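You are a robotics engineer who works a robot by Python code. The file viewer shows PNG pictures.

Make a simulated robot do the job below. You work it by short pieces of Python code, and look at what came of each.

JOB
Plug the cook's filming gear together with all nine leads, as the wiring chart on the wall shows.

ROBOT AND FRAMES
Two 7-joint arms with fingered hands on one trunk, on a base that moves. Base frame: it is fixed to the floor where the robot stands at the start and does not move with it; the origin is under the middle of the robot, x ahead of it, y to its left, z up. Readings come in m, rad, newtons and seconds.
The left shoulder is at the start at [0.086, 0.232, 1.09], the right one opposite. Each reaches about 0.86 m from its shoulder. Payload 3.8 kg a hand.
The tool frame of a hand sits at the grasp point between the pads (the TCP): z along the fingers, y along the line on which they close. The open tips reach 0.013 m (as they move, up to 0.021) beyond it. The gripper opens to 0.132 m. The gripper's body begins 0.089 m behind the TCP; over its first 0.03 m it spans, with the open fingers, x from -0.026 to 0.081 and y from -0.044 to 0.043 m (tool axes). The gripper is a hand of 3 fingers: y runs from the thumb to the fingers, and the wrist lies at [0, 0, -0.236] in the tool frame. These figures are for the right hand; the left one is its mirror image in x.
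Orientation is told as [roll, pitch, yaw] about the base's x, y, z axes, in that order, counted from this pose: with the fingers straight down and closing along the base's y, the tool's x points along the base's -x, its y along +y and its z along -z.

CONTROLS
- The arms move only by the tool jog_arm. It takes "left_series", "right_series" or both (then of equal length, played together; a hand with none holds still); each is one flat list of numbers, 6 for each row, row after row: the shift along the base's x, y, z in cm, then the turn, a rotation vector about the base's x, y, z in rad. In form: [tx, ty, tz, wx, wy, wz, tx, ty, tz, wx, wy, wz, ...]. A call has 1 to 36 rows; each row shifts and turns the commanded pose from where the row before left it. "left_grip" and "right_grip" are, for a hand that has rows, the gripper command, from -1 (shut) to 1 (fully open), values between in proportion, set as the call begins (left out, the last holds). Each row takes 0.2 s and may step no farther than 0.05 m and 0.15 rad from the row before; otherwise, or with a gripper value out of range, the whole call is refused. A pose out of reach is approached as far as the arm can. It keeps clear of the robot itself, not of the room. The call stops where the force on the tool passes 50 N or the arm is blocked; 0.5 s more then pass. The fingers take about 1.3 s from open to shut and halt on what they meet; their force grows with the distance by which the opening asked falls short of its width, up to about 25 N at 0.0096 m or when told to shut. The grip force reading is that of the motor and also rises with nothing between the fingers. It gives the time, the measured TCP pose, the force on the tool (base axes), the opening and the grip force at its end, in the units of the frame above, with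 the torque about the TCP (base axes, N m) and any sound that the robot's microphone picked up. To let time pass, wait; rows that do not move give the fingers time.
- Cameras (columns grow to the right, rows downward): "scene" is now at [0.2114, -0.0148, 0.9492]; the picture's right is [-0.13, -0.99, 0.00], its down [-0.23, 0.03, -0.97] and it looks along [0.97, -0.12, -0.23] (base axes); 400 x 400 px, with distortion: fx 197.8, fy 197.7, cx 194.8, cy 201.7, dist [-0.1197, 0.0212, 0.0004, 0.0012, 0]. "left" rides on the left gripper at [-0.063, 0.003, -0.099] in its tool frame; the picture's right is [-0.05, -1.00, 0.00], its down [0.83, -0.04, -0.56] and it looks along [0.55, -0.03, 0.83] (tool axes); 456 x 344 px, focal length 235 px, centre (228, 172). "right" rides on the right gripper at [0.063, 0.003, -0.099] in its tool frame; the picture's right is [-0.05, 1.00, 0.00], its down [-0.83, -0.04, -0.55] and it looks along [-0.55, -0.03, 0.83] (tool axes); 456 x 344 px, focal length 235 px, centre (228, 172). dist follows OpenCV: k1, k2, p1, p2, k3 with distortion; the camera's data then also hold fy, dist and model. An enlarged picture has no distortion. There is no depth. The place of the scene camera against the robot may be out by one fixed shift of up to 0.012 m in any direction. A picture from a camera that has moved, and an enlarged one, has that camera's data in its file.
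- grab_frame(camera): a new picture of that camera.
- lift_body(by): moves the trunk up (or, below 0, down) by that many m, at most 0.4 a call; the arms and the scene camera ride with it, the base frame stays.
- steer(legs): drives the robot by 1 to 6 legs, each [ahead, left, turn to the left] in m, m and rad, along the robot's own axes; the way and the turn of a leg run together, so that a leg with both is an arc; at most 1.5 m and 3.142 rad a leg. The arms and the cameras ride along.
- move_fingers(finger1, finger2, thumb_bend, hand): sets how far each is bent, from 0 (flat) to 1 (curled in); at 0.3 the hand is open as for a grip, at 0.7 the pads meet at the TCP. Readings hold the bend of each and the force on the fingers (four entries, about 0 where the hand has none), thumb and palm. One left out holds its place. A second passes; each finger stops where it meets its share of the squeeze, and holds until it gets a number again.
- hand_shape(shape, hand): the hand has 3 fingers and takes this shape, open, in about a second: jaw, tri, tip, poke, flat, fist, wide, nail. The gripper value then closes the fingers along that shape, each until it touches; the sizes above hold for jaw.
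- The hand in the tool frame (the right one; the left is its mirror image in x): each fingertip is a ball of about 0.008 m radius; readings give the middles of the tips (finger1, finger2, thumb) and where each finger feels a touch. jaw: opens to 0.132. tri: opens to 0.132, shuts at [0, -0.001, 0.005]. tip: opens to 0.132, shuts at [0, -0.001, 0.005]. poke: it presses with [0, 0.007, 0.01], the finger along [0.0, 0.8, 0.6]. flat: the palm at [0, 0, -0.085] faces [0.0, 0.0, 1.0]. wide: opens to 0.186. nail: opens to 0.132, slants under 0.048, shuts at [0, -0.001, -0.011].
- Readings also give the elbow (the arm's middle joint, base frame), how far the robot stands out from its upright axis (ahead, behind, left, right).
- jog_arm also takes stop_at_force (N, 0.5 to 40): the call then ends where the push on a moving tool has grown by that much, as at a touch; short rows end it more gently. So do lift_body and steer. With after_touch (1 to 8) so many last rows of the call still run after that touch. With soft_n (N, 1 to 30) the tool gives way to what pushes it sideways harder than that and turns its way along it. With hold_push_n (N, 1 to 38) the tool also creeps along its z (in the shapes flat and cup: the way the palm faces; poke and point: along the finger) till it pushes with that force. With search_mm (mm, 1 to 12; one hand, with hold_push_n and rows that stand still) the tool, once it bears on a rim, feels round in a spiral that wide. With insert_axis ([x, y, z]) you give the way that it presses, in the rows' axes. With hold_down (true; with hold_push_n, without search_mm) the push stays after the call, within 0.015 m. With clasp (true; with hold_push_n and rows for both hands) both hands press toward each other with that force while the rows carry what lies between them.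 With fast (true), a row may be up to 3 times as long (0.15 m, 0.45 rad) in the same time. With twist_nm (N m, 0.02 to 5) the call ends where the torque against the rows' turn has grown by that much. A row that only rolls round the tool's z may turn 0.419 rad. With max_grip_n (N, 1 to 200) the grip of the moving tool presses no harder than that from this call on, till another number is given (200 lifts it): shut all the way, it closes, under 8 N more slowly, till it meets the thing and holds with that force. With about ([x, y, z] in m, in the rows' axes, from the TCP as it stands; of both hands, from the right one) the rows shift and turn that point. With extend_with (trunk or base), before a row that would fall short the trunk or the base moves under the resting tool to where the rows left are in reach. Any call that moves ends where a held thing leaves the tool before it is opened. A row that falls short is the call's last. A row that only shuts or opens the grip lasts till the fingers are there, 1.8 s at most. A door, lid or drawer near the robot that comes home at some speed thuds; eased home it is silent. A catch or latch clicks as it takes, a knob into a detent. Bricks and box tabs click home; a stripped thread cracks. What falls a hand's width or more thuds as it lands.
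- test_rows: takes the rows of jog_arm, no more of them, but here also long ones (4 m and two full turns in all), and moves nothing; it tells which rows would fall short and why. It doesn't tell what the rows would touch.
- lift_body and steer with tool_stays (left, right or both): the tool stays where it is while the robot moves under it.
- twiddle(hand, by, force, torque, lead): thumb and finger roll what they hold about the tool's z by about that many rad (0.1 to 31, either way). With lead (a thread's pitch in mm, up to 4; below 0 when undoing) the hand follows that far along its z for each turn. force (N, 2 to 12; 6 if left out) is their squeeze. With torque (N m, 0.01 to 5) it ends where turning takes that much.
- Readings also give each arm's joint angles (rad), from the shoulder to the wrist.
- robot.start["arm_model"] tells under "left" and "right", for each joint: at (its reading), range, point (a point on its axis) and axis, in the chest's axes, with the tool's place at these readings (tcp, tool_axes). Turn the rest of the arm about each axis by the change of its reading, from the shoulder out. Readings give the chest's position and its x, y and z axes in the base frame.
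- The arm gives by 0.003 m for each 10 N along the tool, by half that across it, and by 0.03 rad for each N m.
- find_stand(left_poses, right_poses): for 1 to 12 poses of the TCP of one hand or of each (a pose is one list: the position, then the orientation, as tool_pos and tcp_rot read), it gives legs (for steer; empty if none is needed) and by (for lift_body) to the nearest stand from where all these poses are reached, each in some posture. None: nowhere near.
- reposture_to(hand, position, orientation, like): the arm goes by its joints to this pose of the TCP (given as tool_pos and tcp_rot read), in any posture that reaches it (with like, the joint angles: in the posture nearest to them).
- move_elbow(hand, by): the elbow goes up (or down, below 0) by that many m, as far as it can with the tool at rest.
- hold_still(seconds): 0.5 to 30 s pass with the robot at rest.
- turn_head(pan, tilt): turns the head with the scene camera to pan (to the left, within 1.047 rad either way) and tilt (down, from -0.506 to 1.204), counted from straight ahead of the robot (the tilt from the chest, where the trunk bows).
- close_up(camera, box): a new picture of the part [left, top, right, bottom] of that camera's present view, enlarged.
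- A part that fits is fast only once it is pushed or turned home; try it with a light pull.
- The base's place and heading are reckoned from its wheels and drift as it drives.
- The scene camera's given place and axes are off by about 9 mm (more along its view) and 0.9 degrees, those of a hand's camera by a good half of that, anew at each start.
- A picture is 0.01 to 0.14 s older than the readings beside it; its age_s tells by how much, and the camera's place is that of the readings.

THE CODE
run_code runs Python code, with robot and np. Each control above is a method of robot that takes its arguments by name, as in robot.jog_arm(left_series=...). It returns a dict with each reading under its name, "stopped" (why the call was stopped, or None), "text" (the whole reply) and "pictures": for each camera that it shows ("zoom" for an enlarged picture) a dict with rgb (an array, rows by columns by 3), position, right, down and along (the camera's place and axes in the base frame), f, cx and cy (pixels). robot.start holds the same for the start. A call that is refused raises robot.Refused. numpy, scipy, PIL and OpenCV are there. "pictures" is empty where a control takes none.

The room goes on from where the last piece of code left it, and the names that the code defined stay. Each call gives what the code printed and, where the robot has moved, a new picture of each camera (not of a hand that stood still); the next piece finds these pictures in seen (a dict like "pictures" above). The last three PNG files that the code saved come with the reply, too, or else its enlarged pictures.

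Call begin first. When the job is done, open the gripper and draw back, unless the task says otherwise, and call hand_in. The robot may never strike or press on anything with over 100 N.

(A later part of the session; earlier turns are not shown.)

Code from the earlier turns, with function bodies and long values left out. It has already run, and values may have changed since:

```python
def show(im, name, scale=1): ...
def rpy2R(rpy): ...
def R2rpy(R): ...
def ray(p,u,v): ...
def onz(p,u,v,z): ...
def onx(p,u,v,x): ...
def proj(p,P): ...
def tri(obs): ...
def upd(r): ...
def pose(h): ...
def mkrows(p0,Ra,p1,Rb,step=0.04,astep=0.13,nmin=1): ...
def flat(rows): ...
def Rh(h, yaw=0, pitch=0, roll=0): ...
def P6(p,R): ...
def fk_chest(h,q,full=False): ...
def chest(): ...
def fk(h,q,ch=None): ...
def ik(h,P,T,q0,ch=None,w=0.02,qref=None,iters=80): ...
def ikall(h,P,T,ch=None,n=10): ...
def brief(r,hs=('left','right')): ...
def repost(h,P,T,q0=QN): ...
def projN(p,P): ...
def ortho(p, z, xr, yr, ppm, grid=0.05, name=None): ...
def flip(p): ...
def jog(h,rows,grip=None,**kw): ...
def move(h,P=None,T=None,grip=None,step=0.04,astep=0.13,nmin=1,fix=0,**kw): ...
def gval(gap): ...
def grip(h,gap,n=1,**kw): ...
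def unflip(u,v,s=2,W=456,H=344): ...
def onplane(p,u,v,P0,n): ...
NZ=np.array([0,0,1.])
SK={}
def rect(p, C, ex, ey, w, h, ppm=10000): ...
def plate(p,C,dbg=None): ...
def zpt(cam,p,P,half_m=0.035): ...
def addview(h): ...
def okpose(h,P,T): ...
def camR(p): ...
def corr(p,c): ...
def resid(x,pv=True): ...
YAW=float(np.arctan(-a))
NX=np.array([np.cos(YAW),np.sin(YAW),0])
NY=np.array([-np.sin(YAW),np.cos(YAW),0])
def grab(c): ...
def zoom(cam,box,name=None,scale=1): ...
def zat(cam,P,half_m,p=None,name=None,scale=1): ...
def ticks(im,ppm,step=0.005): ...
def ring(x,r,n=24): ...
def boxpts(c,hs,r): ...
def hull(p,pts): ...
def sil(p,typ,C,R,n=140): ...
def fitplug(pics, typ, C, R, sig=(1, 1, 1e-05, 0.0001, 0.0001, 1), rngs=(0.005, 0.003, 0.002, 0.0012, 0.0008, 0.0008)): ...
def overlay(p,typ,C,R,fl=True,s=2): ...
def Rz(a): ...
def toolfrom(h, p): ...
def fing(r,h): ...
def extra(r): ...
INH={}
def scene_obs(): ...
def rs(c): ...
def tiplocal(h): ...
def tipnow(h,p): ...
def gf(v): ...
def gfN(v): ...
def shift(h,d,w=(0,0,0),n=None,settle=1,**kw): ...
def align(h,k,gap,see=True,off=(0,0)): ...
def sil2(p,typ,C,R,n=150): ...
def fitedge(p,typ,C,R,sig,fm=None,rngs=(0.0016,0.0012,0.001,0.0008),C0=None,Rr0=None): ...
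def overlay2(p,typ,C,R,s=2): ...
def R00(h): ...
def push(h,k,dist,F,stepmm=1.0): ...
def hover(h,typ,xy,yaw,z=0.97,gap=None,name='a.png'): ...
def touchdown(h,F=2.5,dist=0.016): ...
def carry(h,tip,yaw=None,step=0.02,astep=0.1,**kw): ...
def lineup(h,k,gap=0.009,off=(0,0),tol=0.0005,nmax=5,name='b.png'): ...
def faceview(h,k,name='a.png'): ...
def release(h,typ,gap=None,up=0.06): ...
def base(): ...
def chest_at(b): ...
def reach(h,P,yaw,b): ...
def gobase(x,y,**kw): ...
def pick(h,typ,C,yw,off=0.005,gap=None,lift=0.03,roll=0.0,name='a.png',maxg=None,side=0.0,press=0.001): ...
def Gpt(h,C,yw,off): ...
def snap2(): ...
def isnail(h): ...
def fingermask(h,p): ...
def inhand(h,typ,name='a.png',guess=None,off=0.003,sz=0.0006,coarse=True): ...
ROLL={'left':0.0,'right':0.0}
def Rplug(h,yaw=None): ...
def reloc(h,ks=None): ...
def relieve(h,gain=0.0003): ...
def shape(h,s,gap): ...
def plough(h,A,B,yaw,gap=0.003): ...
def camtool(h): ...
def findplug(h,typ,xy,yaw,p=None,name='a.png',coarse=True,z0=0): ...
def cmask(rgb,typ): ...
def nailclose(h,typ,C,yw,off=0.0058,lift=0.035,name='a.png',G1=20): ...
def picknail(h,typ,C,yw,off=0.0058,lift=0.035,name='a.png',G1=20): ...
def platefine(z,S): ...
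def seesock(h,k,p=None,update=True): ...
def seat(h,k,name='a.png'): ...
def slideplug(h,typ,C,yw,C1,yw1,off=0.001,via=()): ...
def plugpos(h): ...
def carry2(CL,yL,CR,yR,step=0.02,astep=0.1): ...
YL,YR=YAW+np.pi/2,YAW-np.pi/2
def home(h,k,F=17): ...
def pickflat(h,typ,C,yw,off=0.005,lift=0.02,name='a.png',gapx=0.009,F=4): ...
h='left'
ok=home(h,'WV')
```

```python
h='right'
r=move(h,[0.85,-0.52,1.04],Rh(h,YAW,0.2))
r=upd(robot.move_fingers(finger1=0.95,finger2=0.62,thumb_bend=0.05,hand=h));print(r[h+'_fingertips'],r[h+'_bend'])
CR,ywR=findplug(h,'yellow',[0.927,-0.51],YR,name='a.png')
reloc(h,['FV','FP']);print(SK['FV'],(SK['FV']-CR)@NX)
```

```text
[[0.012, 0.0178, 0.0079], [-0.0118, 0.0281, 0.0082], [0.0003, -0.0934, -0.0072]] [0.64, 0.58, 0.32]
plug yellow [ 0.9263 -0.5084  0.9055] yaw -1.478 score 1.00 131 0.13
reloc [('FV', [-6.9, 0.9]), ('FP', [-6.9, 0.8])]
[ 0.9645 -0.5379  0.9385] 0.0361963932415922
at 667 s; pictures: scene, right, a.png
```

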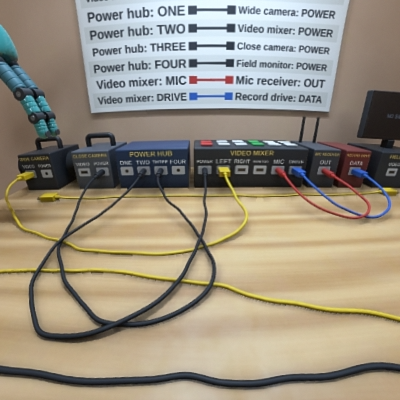

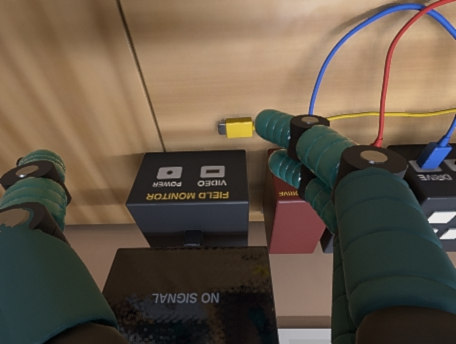

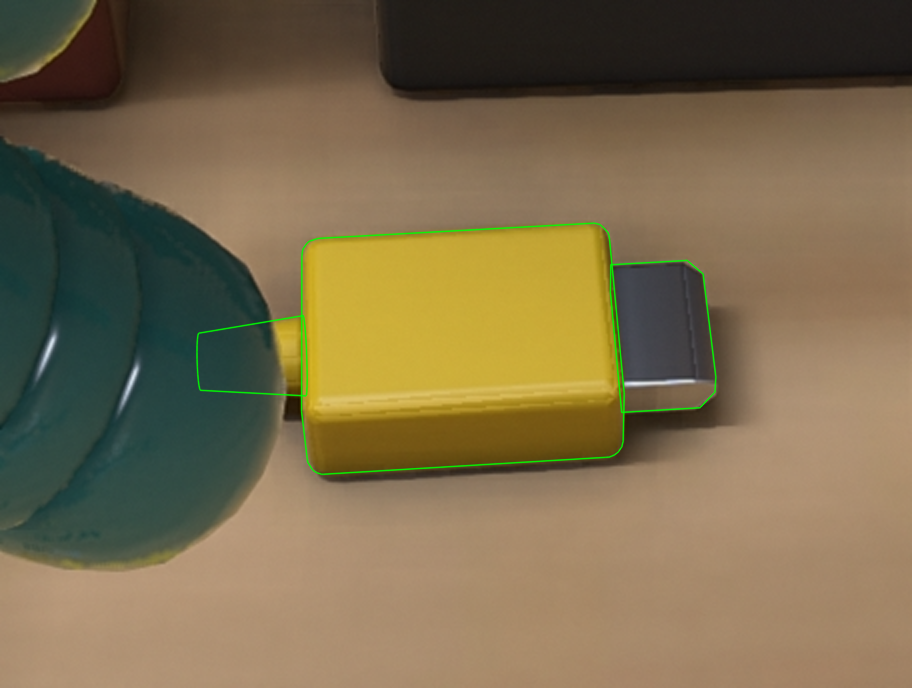

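```python
r=upd(robot.hold_still(seconds=1.5));print(r[h+'_fingertips'],r[h+'_bend'])
r=upd(robot.move_fingers(finger1=1.0,finger2=0.62,thumb_bend=0.05,hand=h));print(r[h+'_fingertips'],r[h+'_bend'])
r=upd(robot.hold_still(seconds=1.0));print(r[h+'_fingertips'],r[h+'_bend'])
```

```text
[[0.0117, -0.0187, -0.0223], [-0.0123, 0.0211, 0.0054], [0.0002, -0.0941, -0.008]] [0.88, 0.62, 0.24]
[[0.0124, -0.0217, -0.0432], [-0.0123, 0.0211, 0.0054], [0.0002, -0.0941, -0.008]] [0.99, 0.62, 0.0]
[[0.0116, -0.0225, -0.0436], [-0.0123, 0.0211, 0.0054], [0.0002, -0.0941, -0.008]] [1.0, 0.62, 0.01]
at 671 s; pictures: scene, right
```

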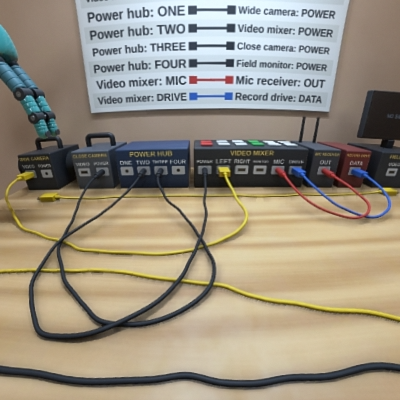

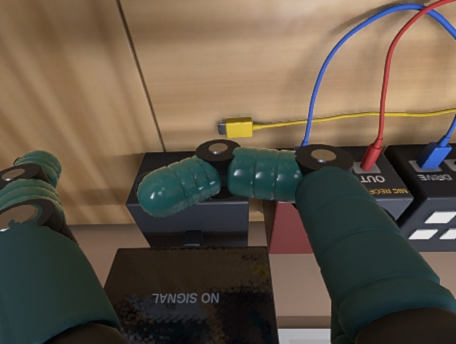

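```python
T=Rh(h,YAW,0.2);f2=np.array([-0.0123,0.0211,0.0054])
B=CR+NX*0.0222+NY*0.003
r=move(h,np.array([B[0],B[1],1.01])-T@f2,T,step=0.02)
r=move(h,np.array([B[0],B[1],0.935])-T@f2,T,step=0.01,stop_at_force=4);print(r['stopped'],r[h+'_force'])
zat('scene',CR,0.06,None,'b.png',2)
p=grab(h);P,T_=toolfrom(h,p);print(gf(P+T_@f2-CR))
zat(h,CR+[0.01,0,0.01],0.05,p,'a.png',2)
```

```text
None [-0.2, -0.7, 0.1]
[23.1  2.6 28.7]
at 675 s; pictures: scene, right, b.png, a.png
```

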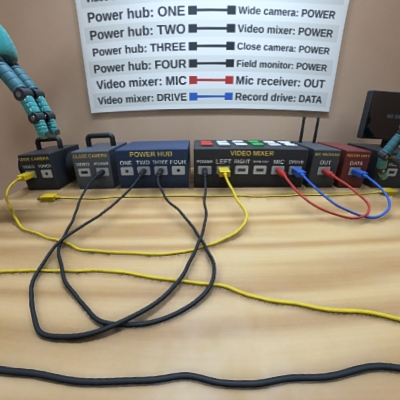

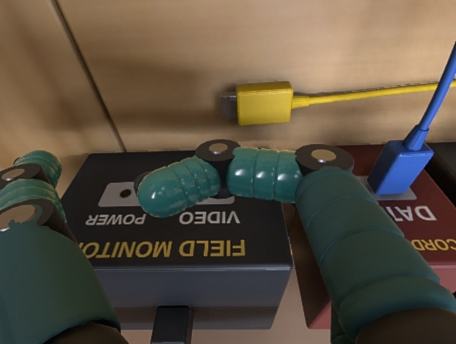

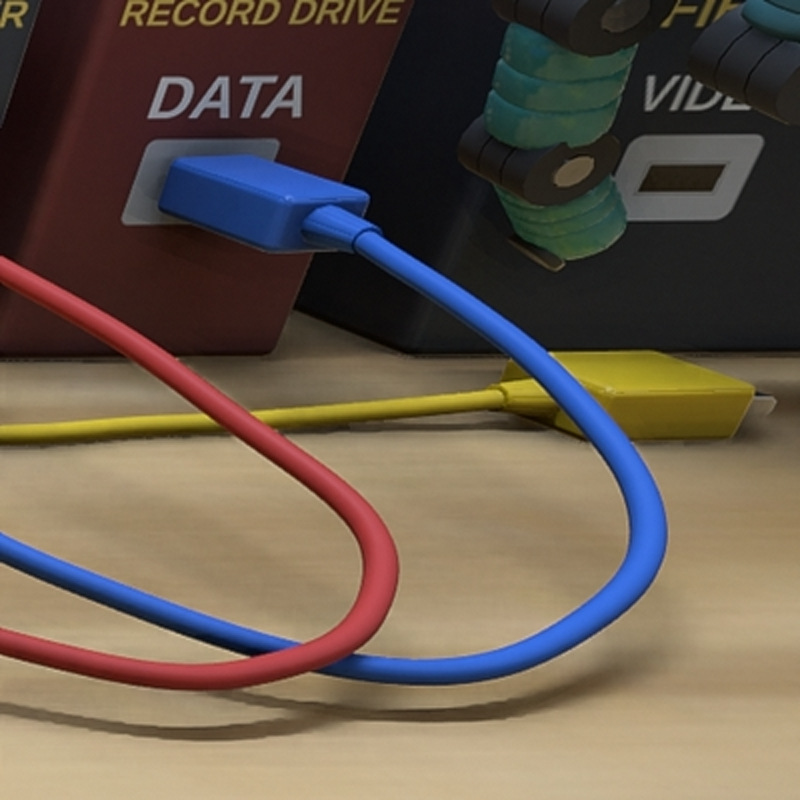

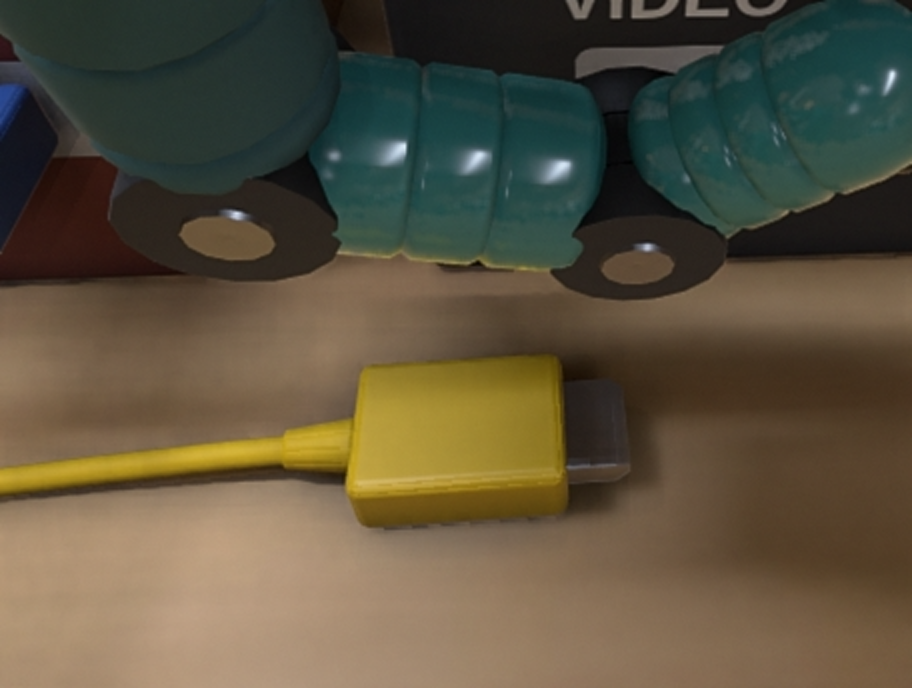

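```python
shift(h,NY*0.003-NZ*0.012,stop_at_force=4);r=touchdown(h,F=3,dist=0.02);print(r.get(h+'_touch'))
shift(h,[0,0,0.0007],settle=0)
r=shift(h,-NX*0.03,n=10,stop_at_force=8);print(r['stopped'])
zat(h,CR-NX*0.025,0.05,None,'a.png',2)
```

```text
touch z 0.9117 F [-0.2, -1.3, 3.2] [0.1, 2.9, 0.1, 0.0, 0.0, 0.1] stopped
[None, [-0.0065, 0.0221, 0.0144], None]
None
at 682 s; pictures: scene, right, a.png
```

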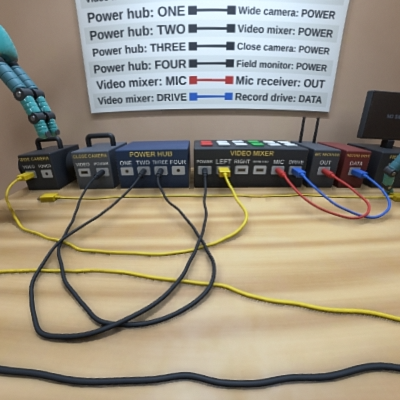

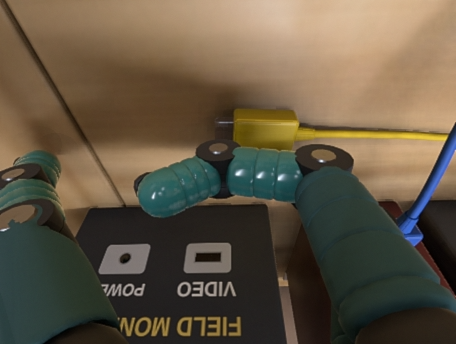

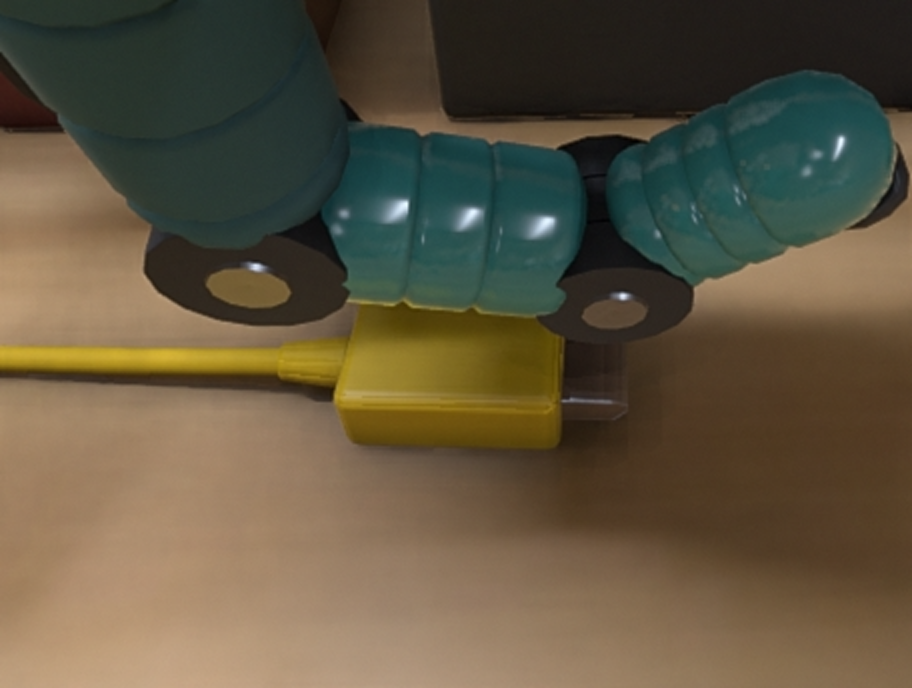

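```python
r=shift(h,-NX*0.022,n=8,stop_at_force=8)
shift(h,NX*0.004+NZ*0.012,settle=0);shift(h,-NX*0.02+NZ*0.10)
upd(robot.hand_shape(shape='jaw',hand=h));grip(h,0.04)
r=move(h,[0.86,-0.51,1.02],Rh(h,YR,0))
CR,ywR=hover('right','yellow',[0.877,-0.51],YR,z=0.98,name='a.png')
r=move('left',[0.83,0.19,1.04],Rh('left',YL,0),grip=gval(0.035))
r=move('left',[0.845,0.19,1.0])
CL,ywL=findplug('left','yellow',[0.862,0.197],YL,name='b.png')
```

```text
q [ 1.42  1.28 -1.18  1.28  1.66 -1.57  0.32]
plug yellow [ 0.8749 -0.5083  0.9055] yaw -1.702 score 0.94 148 0.08
plug yellow [0.8611 0.1984 0.9055] yaw 1.686 score 0.98 148 0.11
at 698 s; pictures: scene, right, left, a.png, b.png
```

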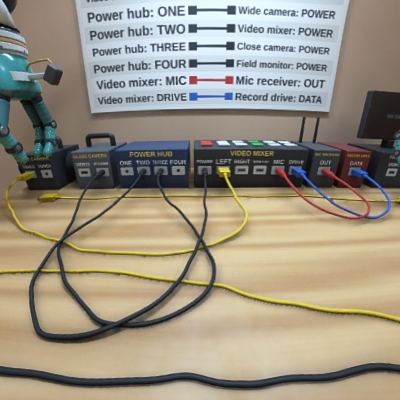

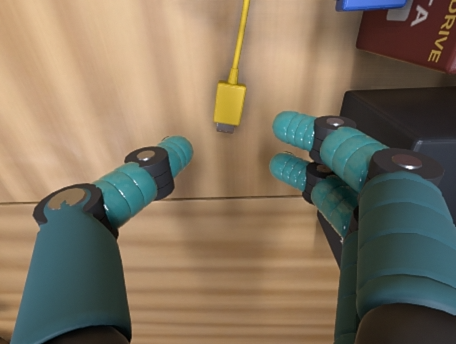

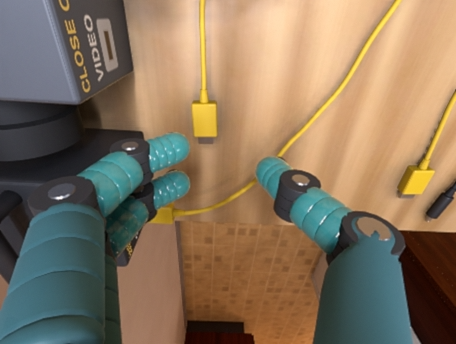

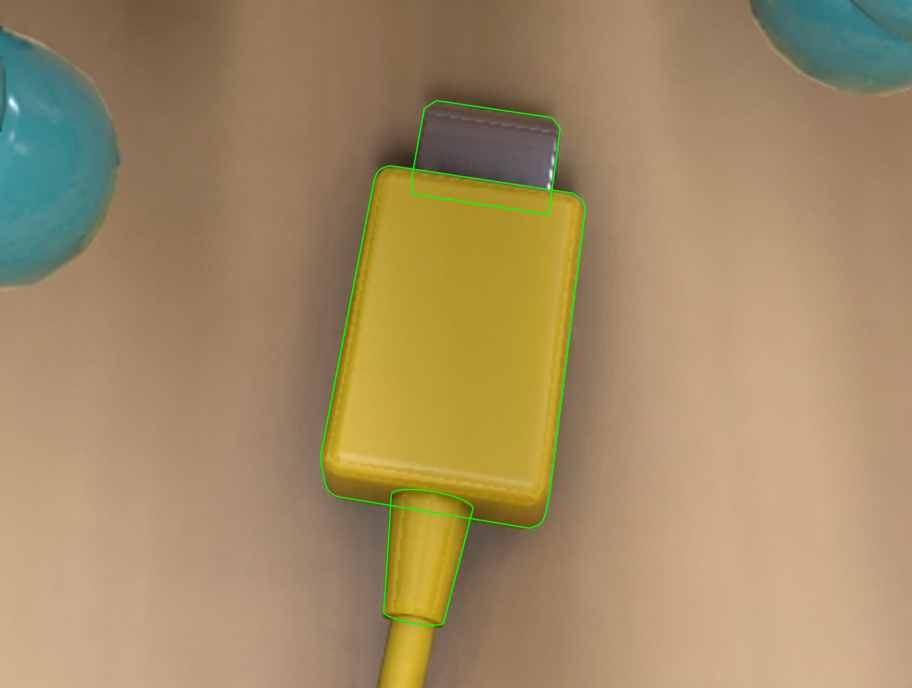

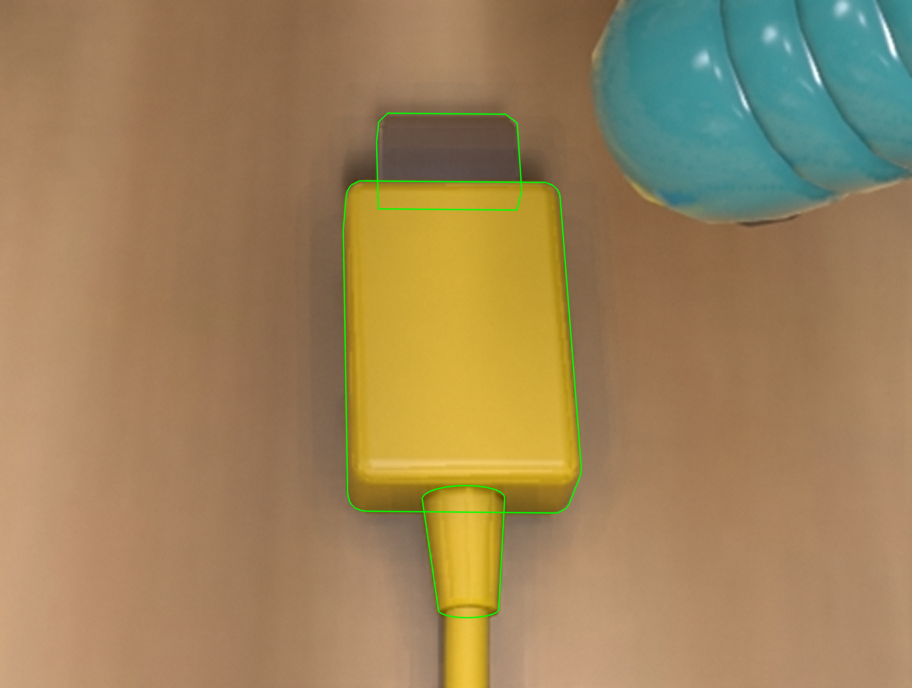

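```python
ok=pickflat('right','yellow',CR,ywR,off=0.0052,name='a.png',lift=0.015);print(ok)
if ok:
    r=move('left',[CL[0]-0.002,CL[1]-0.006,1.0],Rh('left',ywL,0),grip=gval(0.027))
    ok=pickflat('left','yellow',CL,ywL,off=0.006,name='b.png',gapx=0.006,lift=0.015);print(ok)
```

```text
plug yellow [ 0.875  -0.5077  0.9055] yaw -1.703 score 0.00 146 0.12
touch z 0.9146 F [0.0, 0.0, 0.5] [0.1, 0.1, 0.0, 0.0, 0.4, 0.1] stopped
down 0.9144 [[0.0102, 0.0227, 0.0141], [-0.0132, 0.0221, 0.0138], [-0.0019, -0.0266, 0.0145]]
plug yellow [ 0.8741 -0.5074  0.9055] yaw -1.704 score 0.00 145 0.1
residual along -0.5 mm [0.0661 0.4716 0.    ]
 gap 0.0153 gf 9.5 ff [6.7, 4.8, 0.0, 0.1, 10.9, 0.1] tips [[0.012, 0.0142, 0.0051], [-0.0123, 0.0148, 0.0051], [-0.0008, -0.018, 0.0029]] F [-1.5, -0.2, 3.0]
 gap 0.0148 gf 25.4 ff [13.7, 10.8, 0.0, 0.0, 23.7, 0.1] tips [[0.012, 0.0142, 0.0051], [-0.0123, 0.0148, 0.0051], [-0.0005, -0.0172, 0.004]] F [0.3, -0.3, 2.9]
 gap 0.0148 gf 17.7 ff [9.4, 8.8, 0.1, 0.0, 18.3, 0.0] tips [[0.012, 0.0142, 0.0051], [-0.0123, 0.0148, 0.0051], [-0.0005, -0.0172, 0.004]] F [0.6, 0.4, 0.8]
[[0.0084, 0.0099, 0.0049], [-0.0109, 0.0091, 0.0052], [0.0001, -0.011, 0.0036]]
in hand yellow [-0.0058 -0.0019  0.0085] roll,pitch,yaw [-0.0123 -0.0058 -0.0258] {'n': 114, 'rms': 0.13, 'sd': array([0.0003, 0.0001, 0.0005, 0.0258, 0.0139, 0.0045])}
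True
plug yellow [0.8609 0.1995 0.9055] yaw 1.682 score 0.00 145 0.1
touch z 0.9134 F [-0.8, -0.8, 2.6] [0.1, 0.6, 0.0, 0.0, 1.5, 0.0] stopped
down 0.9142 [[-0.0107, 0.0208, 0.0136], [0.0121, 0.02, 0.0139], [0.0002, -0.0253, 0.0148]]
plug yellow [0.8613 0.1983 0.9055] yaw 1.685 score 0.00 133 0.12
residual along 1.0 mm [-0.9591  0.8822  0.    ]
 gap 0.0167 gf 10.3 ff [4.2, 4.9, 0.0, 0.0, 11.0, 0.0] tips [[-0.0125, 0.0156, 0.0045], [0.0116, 0.0151, 0.0052], [-0.0008, -0.0179, 0.0049]] F [-0.8, -1.6, 3.2]
 gap 0.0168 gf 25.3 ff [11.9, 14.3, 0.0, 0.0, 25.0, 0.1] tips [[-0.0125, 0.0156, 0.0045], [0.0116, 0.0151, 0.0052], [0.0, -0.0162, 0.0034]] F [0.4, -0.2, 3.6]
 gap 0.0168 gf 25.3 ff [11.8, 12.1, 0.0, 0.0, 23.9, 0.0] tips [[-0.0125, 0.0156, 0.0045], [0.0116, 0.0151, 0.0052], [0.0, -0.0162, 0.0034]] F [0.7, -0.6, 0.2]
[[-0.011, 0.0105, 0.0057], [0.0122, 0.0094, 0.0055], [0.0001, -0.0108, 0.004]]
in hand yellow [0.006  0.0009 0.008 ] roll,pitch,yaw [ 0.013  -0.0177 -0.007 ] {'n': 99, 'rms': 0.1, 'sd': array([0.0003, 0.0001, 0.0005, 0.0257, 0.0132, 0.0048])}
True
at 724 s; pictures: scene, right, left, a.png, b.png
```

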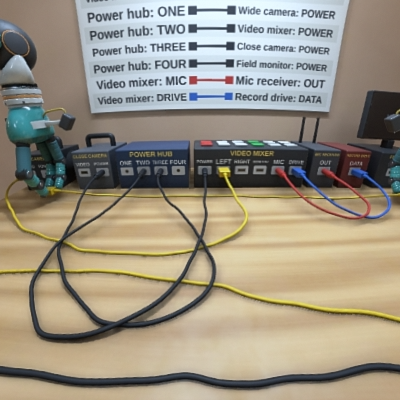

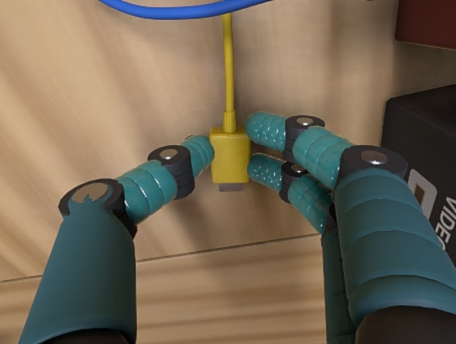

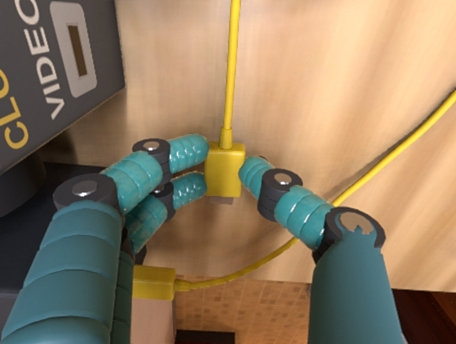

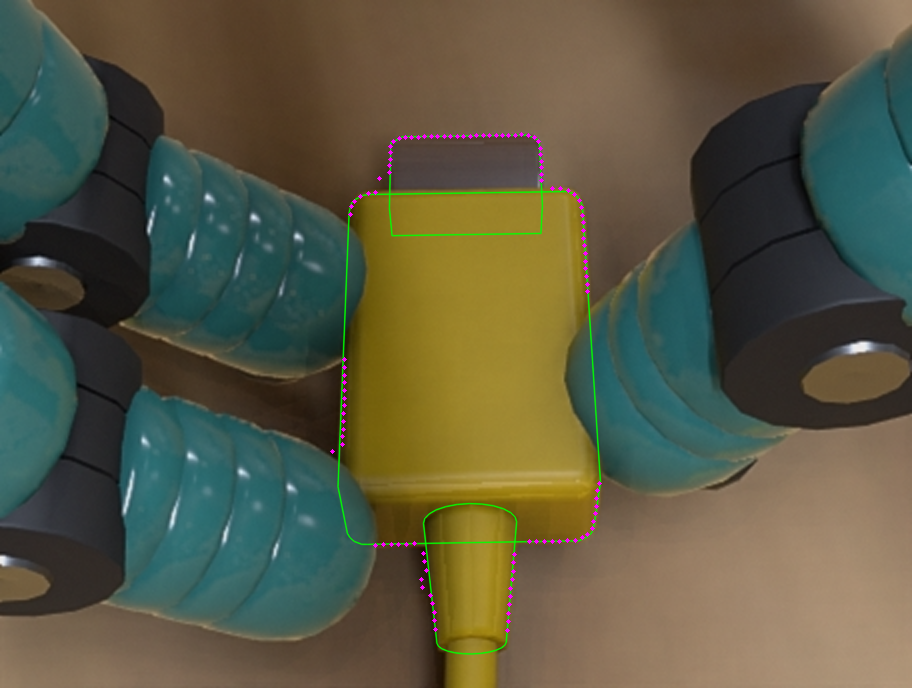

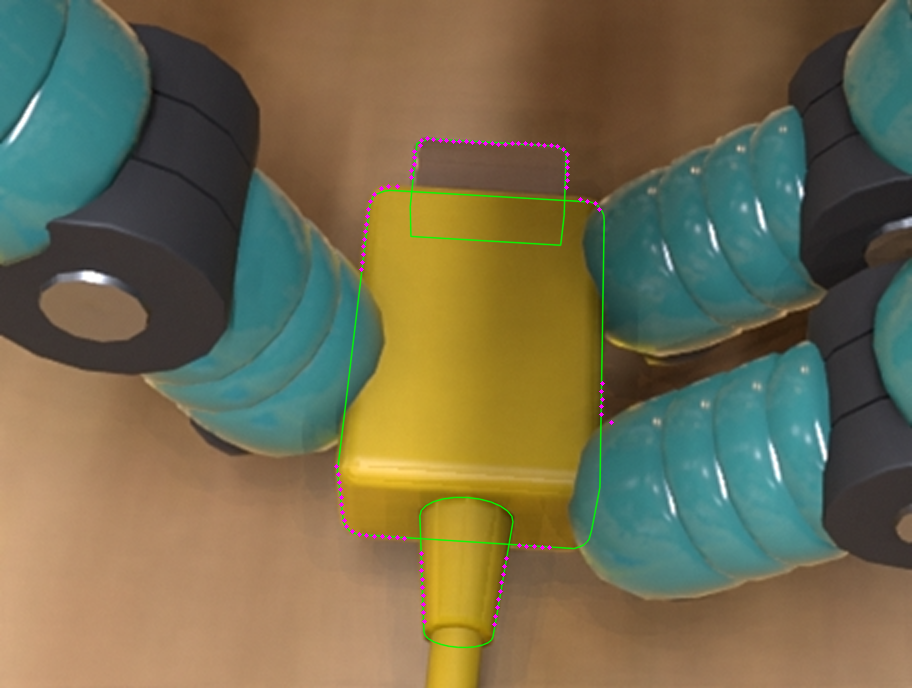

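```python
r=carry2([0.835,0.195,0.935],ywL,[0.84,-0.50,0.93],ywR,step=0.01)
r=carry2([0.825,0.195,0.945],ywL,[0.72,-0.485,0.935],-1.75,step=0.01)
show(grab('scene')['rgb'],'b.png',2)
```

```text
left [0.834 0.196 0.935] err 0.0015 F [0.4, 0.4, -1.1] gap 0.0168 24.6 q [ 1.33  1.04 -1.03  1.43  1.5  -1.6   0.7 ]
right [ 0.84  -0.501  0.929] err 0.0016 F [0.2, -0.1, -0.2] gap 0.0151 17.7 q [ 1.29  1.35 -1.16  1.51  1.62 -1.45  0.62]
span 0.6971394925533129
left [0.826 0.193 0.945] err 0.0018 F [-0.6, -0.1, -0.1] gap 0.0168 25.0 q [ 1.33  1.08 -1.01  1.5   1.51 -1.61  0.74]
right [ 0.72  -0.484  0.935] err 0.0014 F [-0.2, -0.7, -0.9] gap 0.0146 17.7 q [ 1.17  1.64 -1.11  2.04  1.66 -1.36  0.9 ]
span 0.6852026337596485
at 728 s; pictures: scene, right, left, b.png
```

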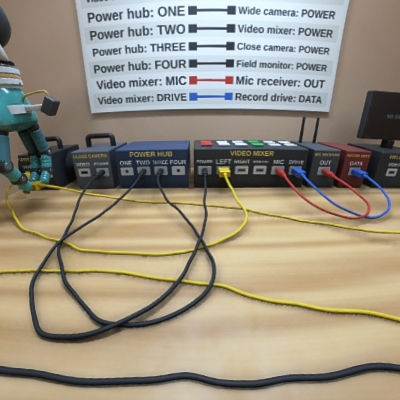

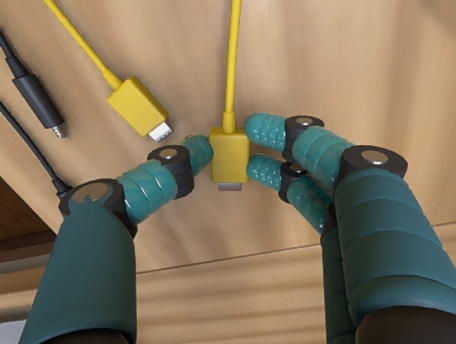

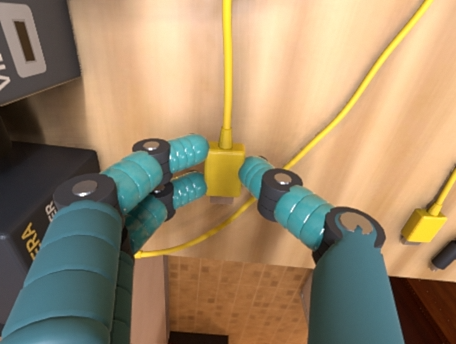

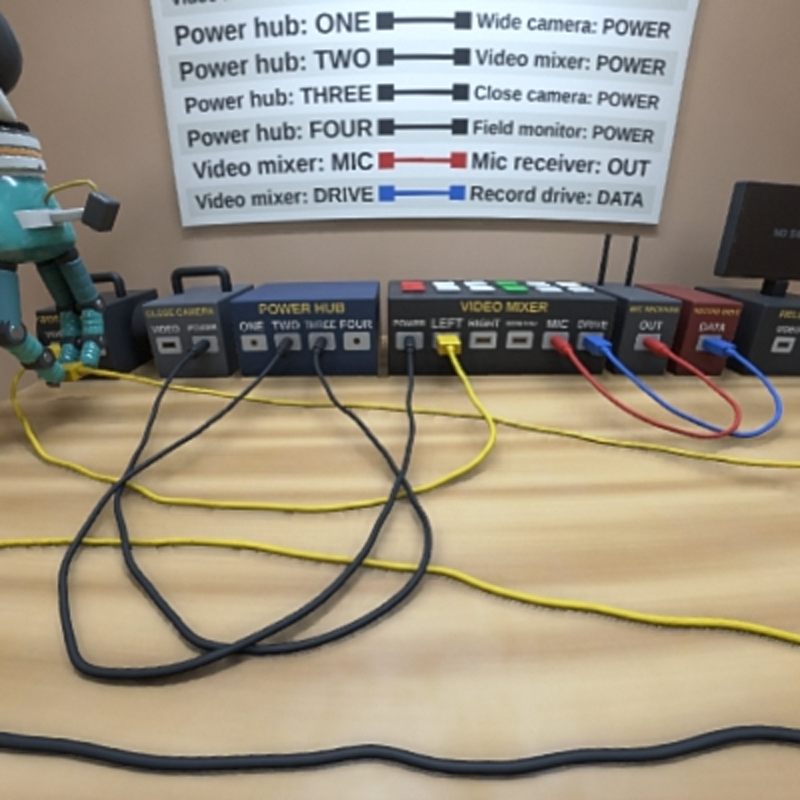

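```python
import inspect
print(pose('left'),pose('right'),base())
print(INH, ROLL)
print({k:np.round(v,4) for k,v in SK.items()})
p=grab('scene')
show(p['rgb'],'s.png') if False else None
from PIL import Image
Image.fromarray(p['rgb']).resize((1000,1000),Image.BICUBIC).save('s.png')
```

```text
(array([0.8253, 0.1874, 0.9531]), array([[-0.1225,  0.9922,  0.0232],
       [ 0.9923,  0.1229, -0.0163],
       [-0.019 ,  0.021 , -0.9996]])) (array([ 0.7231, -0.4783,  0.9433]), array([[ 0.1477,  0.989 ,  0.0064],
       [ 0.989 , -0.1477,  0.0021],
       [ 0.003 ,  0.006 , -1.    ]])) [ 0.3233 -0.129   0.074 ]
{'right': ('yellow', array([-0.0058, -0.0019,  0.0085]), array([[-0.9997, -0.0258,  0.0057],
       [-0.0258,  0.9994,  0.0124],
       [-0.0059,  0.0122, -0.9999]])), 'left': ('yellow', array([0.006 , 0.0009, 0.008 ]), array([[ 1.    ,  0.0069, -0.0177],
       [ 0.0071, -0.9999,  0.0129],
       [-0.0178, -0.0131, -0.9998]]))} {'left': 0, 'right': 0}
{'WV': array([0.9072, 0.2807, 0.9375]), 'WP': array([0.9133, 0.2372, 0.9385]), 'CV': array([0.9194, 0.1445, 0.9385]), 'CP': array([0.9248, 0.1015, 0.939 ]), 'H1': array([0.9257, 0.0489, 0.9385]), 'H2': array([0.9292, 0.0131, 0.9378]), 'H3': array([ 0.9299, -0.0239,  0.9381]), 'H4': array([ 0.9328, -0.0589,  0.9385]), 'MP': array([ 0.9369, -0.1141,  0.9389]), 'ML': array([ 0.9376, -0.1517,  0.9387]), 'MR': array([ 0.9414, -0.1886,  0.9385]), 'MM': array([ 0.9439, -0.2264,  0.9385]), 'MC': array([ 0.9468, -0.266 ,  0.9385]), 'MD': array([ 0.9489, -0.3021,  0.9385]), 'RO': array([ 0.9522, -0.368 ,  0.9385]), 'DD': array([ 0.958 , -0.4402,  0.9385]), 'FV': array([ 0.9645, -0.5379,  0.9385]), 'FP': array([ 0.9678, -0.5879,  0.9385])}
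at 728 s; pictures: s.png
```

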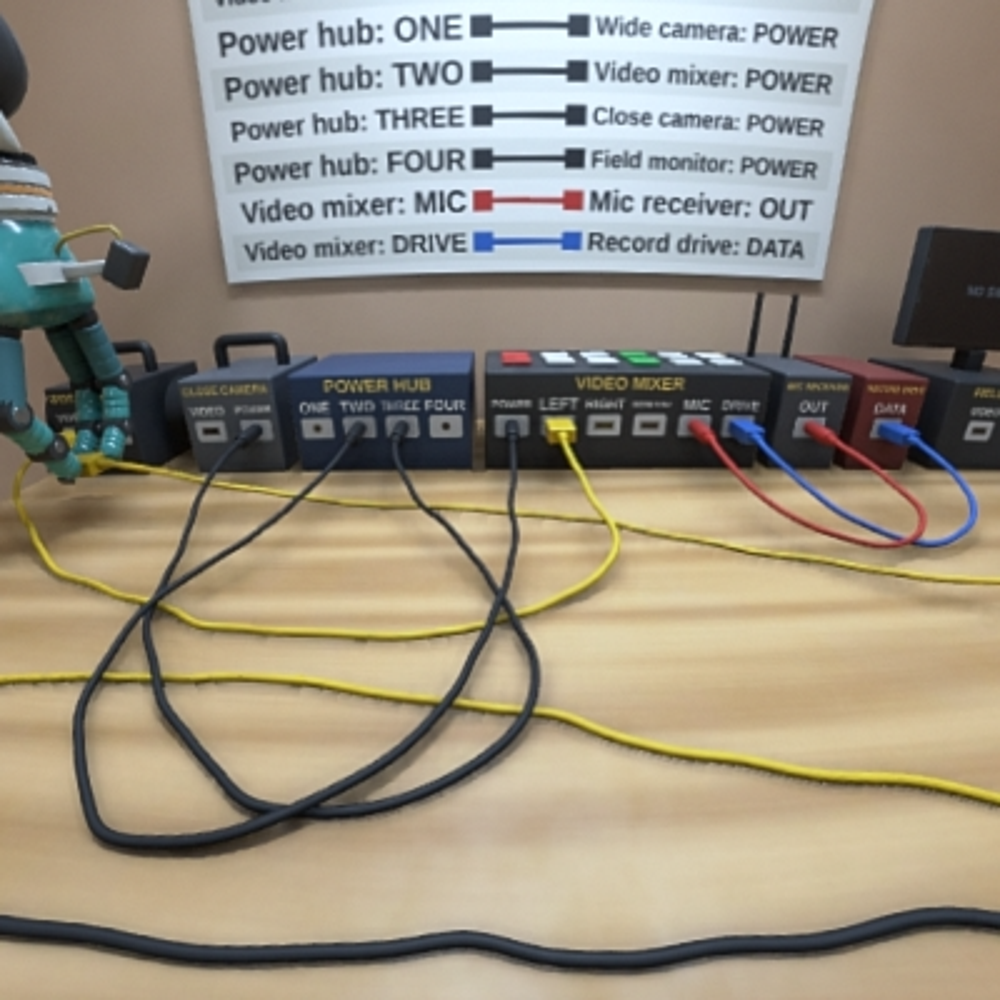

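```python
print(ywL)
r=carry2([0.81,0.205,0.96],ywL,[0.74,-0.36,0.97],-1.0)
r=carry2([0.81,0.21,0.96],ywL-0.2,[0.82,-0.22,0.96],YAW-0.1)
h='right'
carry(h,SK['MR']-NX*0.075+NZ*0.012)
print(reloc(h))
print(extra(h) if False else '')
p=grab('scene'); Image.fromarray(p['rgb']).resize((1000,1000),Image.BICUBIC).save('s.png')
p=grab('right'); Image.fromarray(p['rgb']).resize((912,688),Image.BICUBIC).save('b.png')
print(inhand(h,'yellow',guess=INH[h][1:],coarse=False,off=0.005))
```

```text
1.6857473302197097
left [0.811 0.206 0.96 ] err 0.0009 F [-0.1, -0.4, -0.6] gap 0.0168 25.3 q [ 1.33  1.14 -0.98  1.56  1.54 -1.64  0.75]
right [ 0.739 -0.361  0.97 ] err 0.0008 F [-0.5, -0.3, -0.1] gap 0.0148 17.9 q [ 1.38  1.34 -1.08  2.06  1.66 -1.55  0.5 ]
span 0.5706396150911769
left [0.81  0.211 0.96 ] err 0.0009 F [0.4, 0.1, 0.4] gap 0.0168 24.9 q [ 1.32  1.14 -0.98  1.55  1.54 -1.64  0.53]
right [ 0.823 -0.22   0.96 ] err 0.003 F [0.5, 0.0, 0.8] gap 0.0144 17.6 q [ 1.52  0.84 -1.16  1.61  1.57 -1.61 -0.41]
span 0.43092437169275205
carry [ 0.836 -0.193  0.958] F [-0.1, -0.6, 0.0] gap 0.0144 q [ 1.54  0.74 -1.18  1.47  1.55 -1.61 -0.55]
reloc [('MR', [2.7, 0.3]), ('MM', [2.9, -0.4])]
{'position': array([ 0.7782, -0.1978,  1.0614]), 'right': array([-0.0462,  0.999 , -0.0001]), 'down': array([0.8345, 0.0386, 0.5497]), 'along': array([ 0.5491,  0.0253, -0.8353]), 'f': np.float64(234.65493231085972), 'cx': 228.0, 'cy': 172.0, 'age_s': 0.047, 'rgb': array([[[175, 142, 109],
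        [176, 143, 110],
        [176, 144, 110],
        ...,
        [194, 154, 114],
        [194, 154, 113],
        [193, 154, 112]],

       [[176, 143, 109],
        [176, 143, 110],
        [177, 144, 111],
        ...,
        [194, 154, 114],
        [194, 154, 113],
        [194, 154, 113]],

       [[175, 143, 108],
        [176, 143, 110],
        [177, 144, 110],
        ...,
        [194, 154, 114],
        [194, 153, 113],
        [194, 153, 112]],

       ...,

       [[ 98, 101, 113],
        [ 93,  97, 109],
        [ 93,  98, 110],
        ...,
        [ 42,  36,  29],
        [ 42,  35,  29],
        [ 43,  36,  31]],

       [[ 95,  98, 112],
        [ 95,  99, 111],
        [ 93,  98, 110],
        ...,
        [ 40,  34,  29],
        [ 41,  34,  29],
        [ 43,  35,  30]],

       [[ 95,  98, 112],
        [ 95,  98, 111],
        [ 94,  98, 110],
        ...,
        [ 42,  35,  31],
        [ 42,  36,  31],
        [ 44,  36,  31]]], shape=(344, 456, 3), dtype=uint8)}

in hand yellow [-0.0061 -0.0024  0.0087] roll,pitch,yaw [ 0.0096  0.009  -0.0333] {'n': 115, 'rms': 0.11, 'sd': array([0.0003, 0.0001, 0.0005, 0.026 , 0.0137, 0.0043])}
None
at 734 s; pictures: scene, right, left, s.png, b.png, a.png
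```

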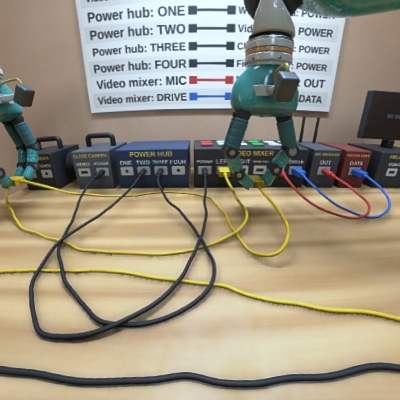

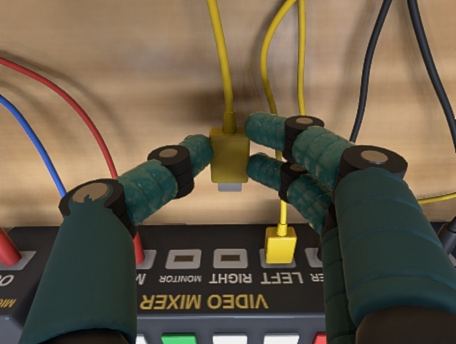

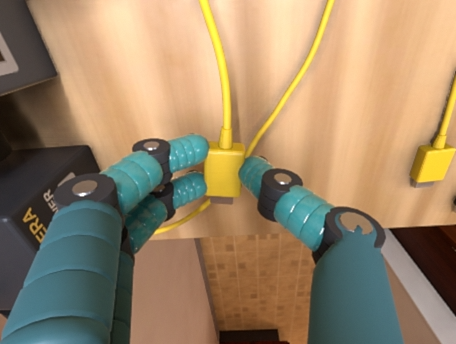

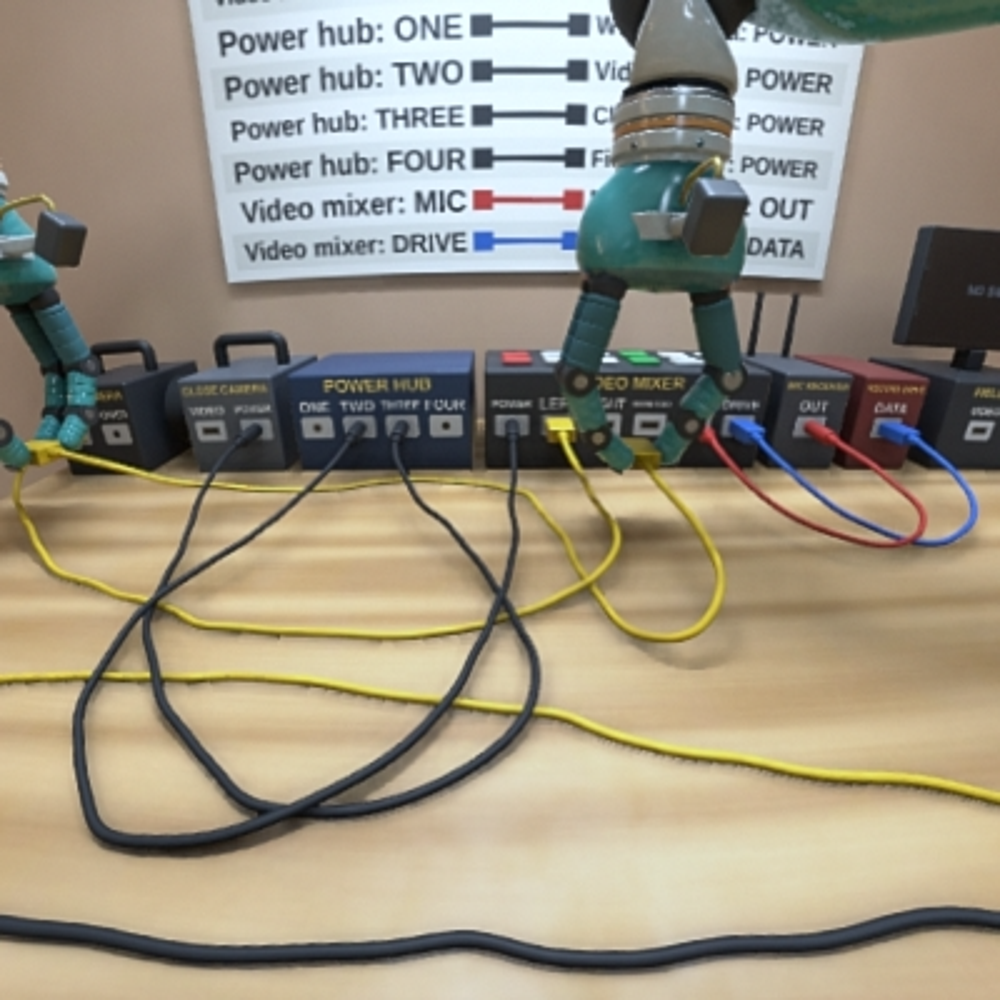

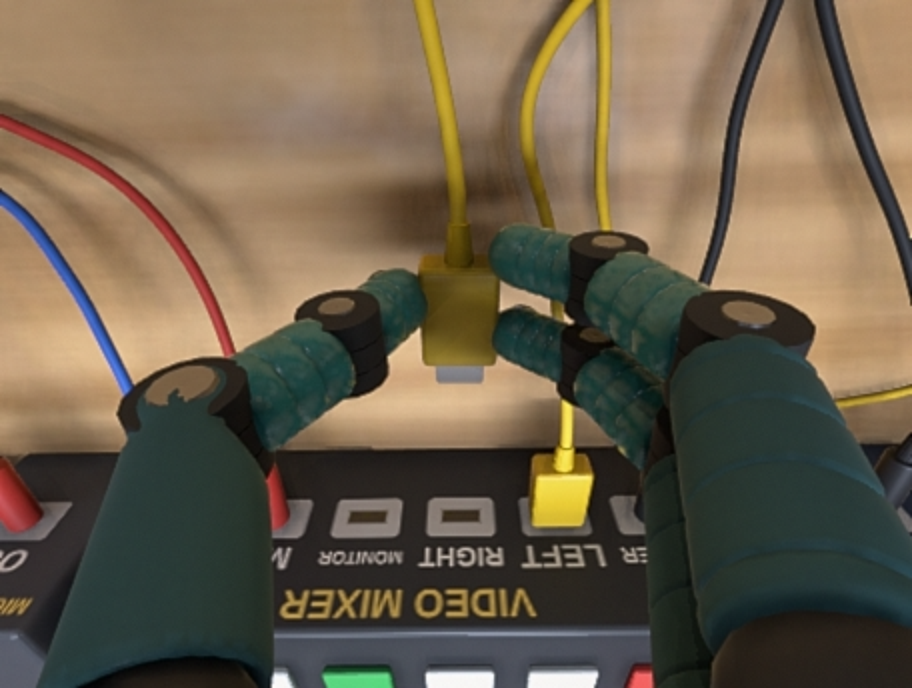

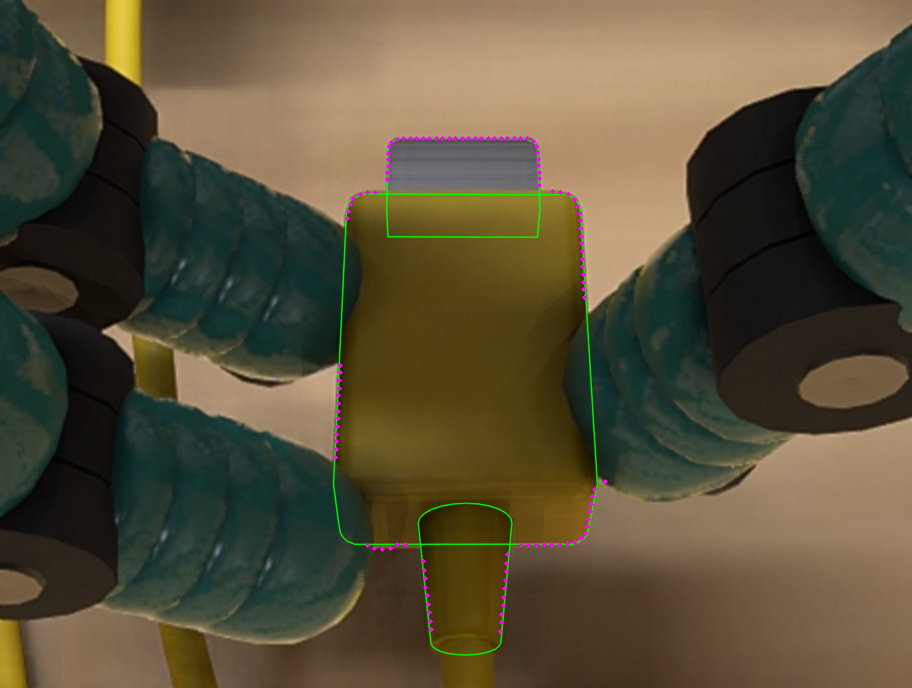

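```python
h='right'
print(fing(h))
carry(h,SK['MR']-NX*0.027)
lineup(h,'MR',gap=0.018)
p=grab('scene'); zat('scene',SK['MR']-NX*0.03,0.06,name='s.png')
```

```text
Traceback (most recent call last):
  File "code106", line 2, in <module>
    print(fing(h))
          ~~~~^^^
TypeError: fing() missing 1 required positional argument: 'h'
at 734 s; pictures: none, as the robot has not moved
```

```python
h='right'
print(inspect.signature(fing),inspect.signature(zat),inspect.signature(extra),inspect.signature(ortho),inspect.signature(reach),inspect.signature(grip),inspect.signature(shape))
carry(h,SK['MR']-NX*0.027)
lineup(h,'MR',gap=0.018)
zat('scene',SK['MR']-NX*0.03,0.06,name='s.png')
```

```text
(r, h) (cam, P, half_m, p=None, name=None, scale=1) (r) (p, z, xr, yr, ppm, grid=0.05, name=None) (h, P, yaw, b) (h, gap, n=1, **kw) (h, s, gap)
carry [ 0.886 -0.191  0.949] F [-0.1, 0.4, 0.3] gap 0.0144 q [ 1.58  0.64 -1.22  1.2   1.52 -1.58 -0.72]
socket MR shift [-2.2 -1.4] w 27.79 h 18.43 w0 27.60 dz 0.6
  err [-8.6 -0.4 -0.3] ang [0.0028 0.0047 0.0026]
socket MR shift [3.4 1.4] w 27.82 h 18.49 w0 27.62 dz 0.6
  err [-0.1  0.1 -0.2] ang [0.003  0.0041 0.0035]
at 736 s; pictures: scene, right, b.png, s.png
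```

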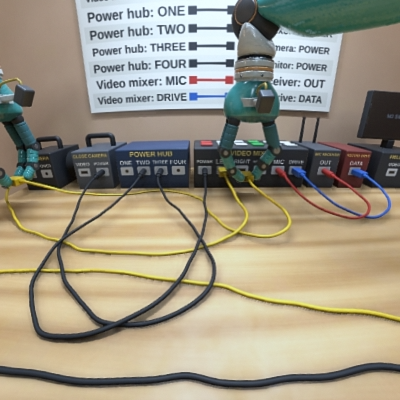

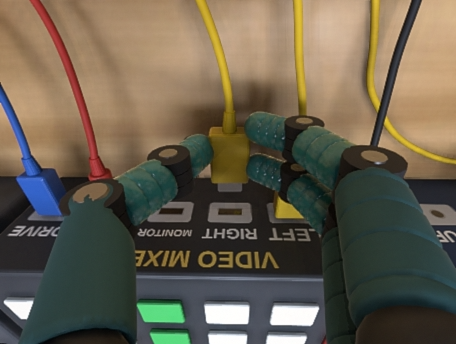

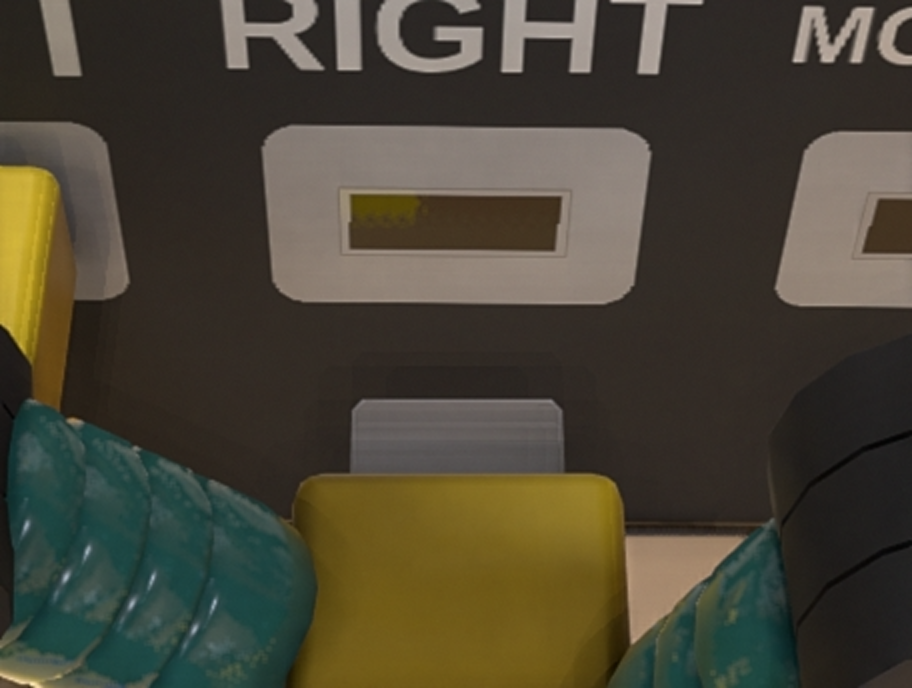

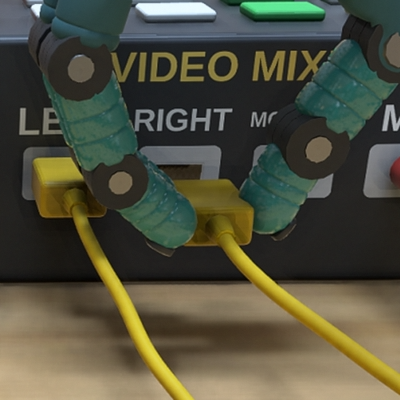

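```python
push(h,'MR',0.025,3.5)
faceview(h,'MR')
zat('scene',SK['MR']-NX*0.03,0.06,name='s.png')
```

```text
push: tip-socket [-3.1 -0.7  2.3] F [ 0.5 -1.   0.4] M [0.06, -0.08, -0.03] ff [10.7, 14.5, 0.0, 0.0, 23.6, 0.0]
 >> stopped in row 18 (right hand): the force on the tool changed by as much as was asked; the commanded pose now lies on the row's line, as far along as the tool got
at 740 s; pictures: scene, right, a.png, s.png
```

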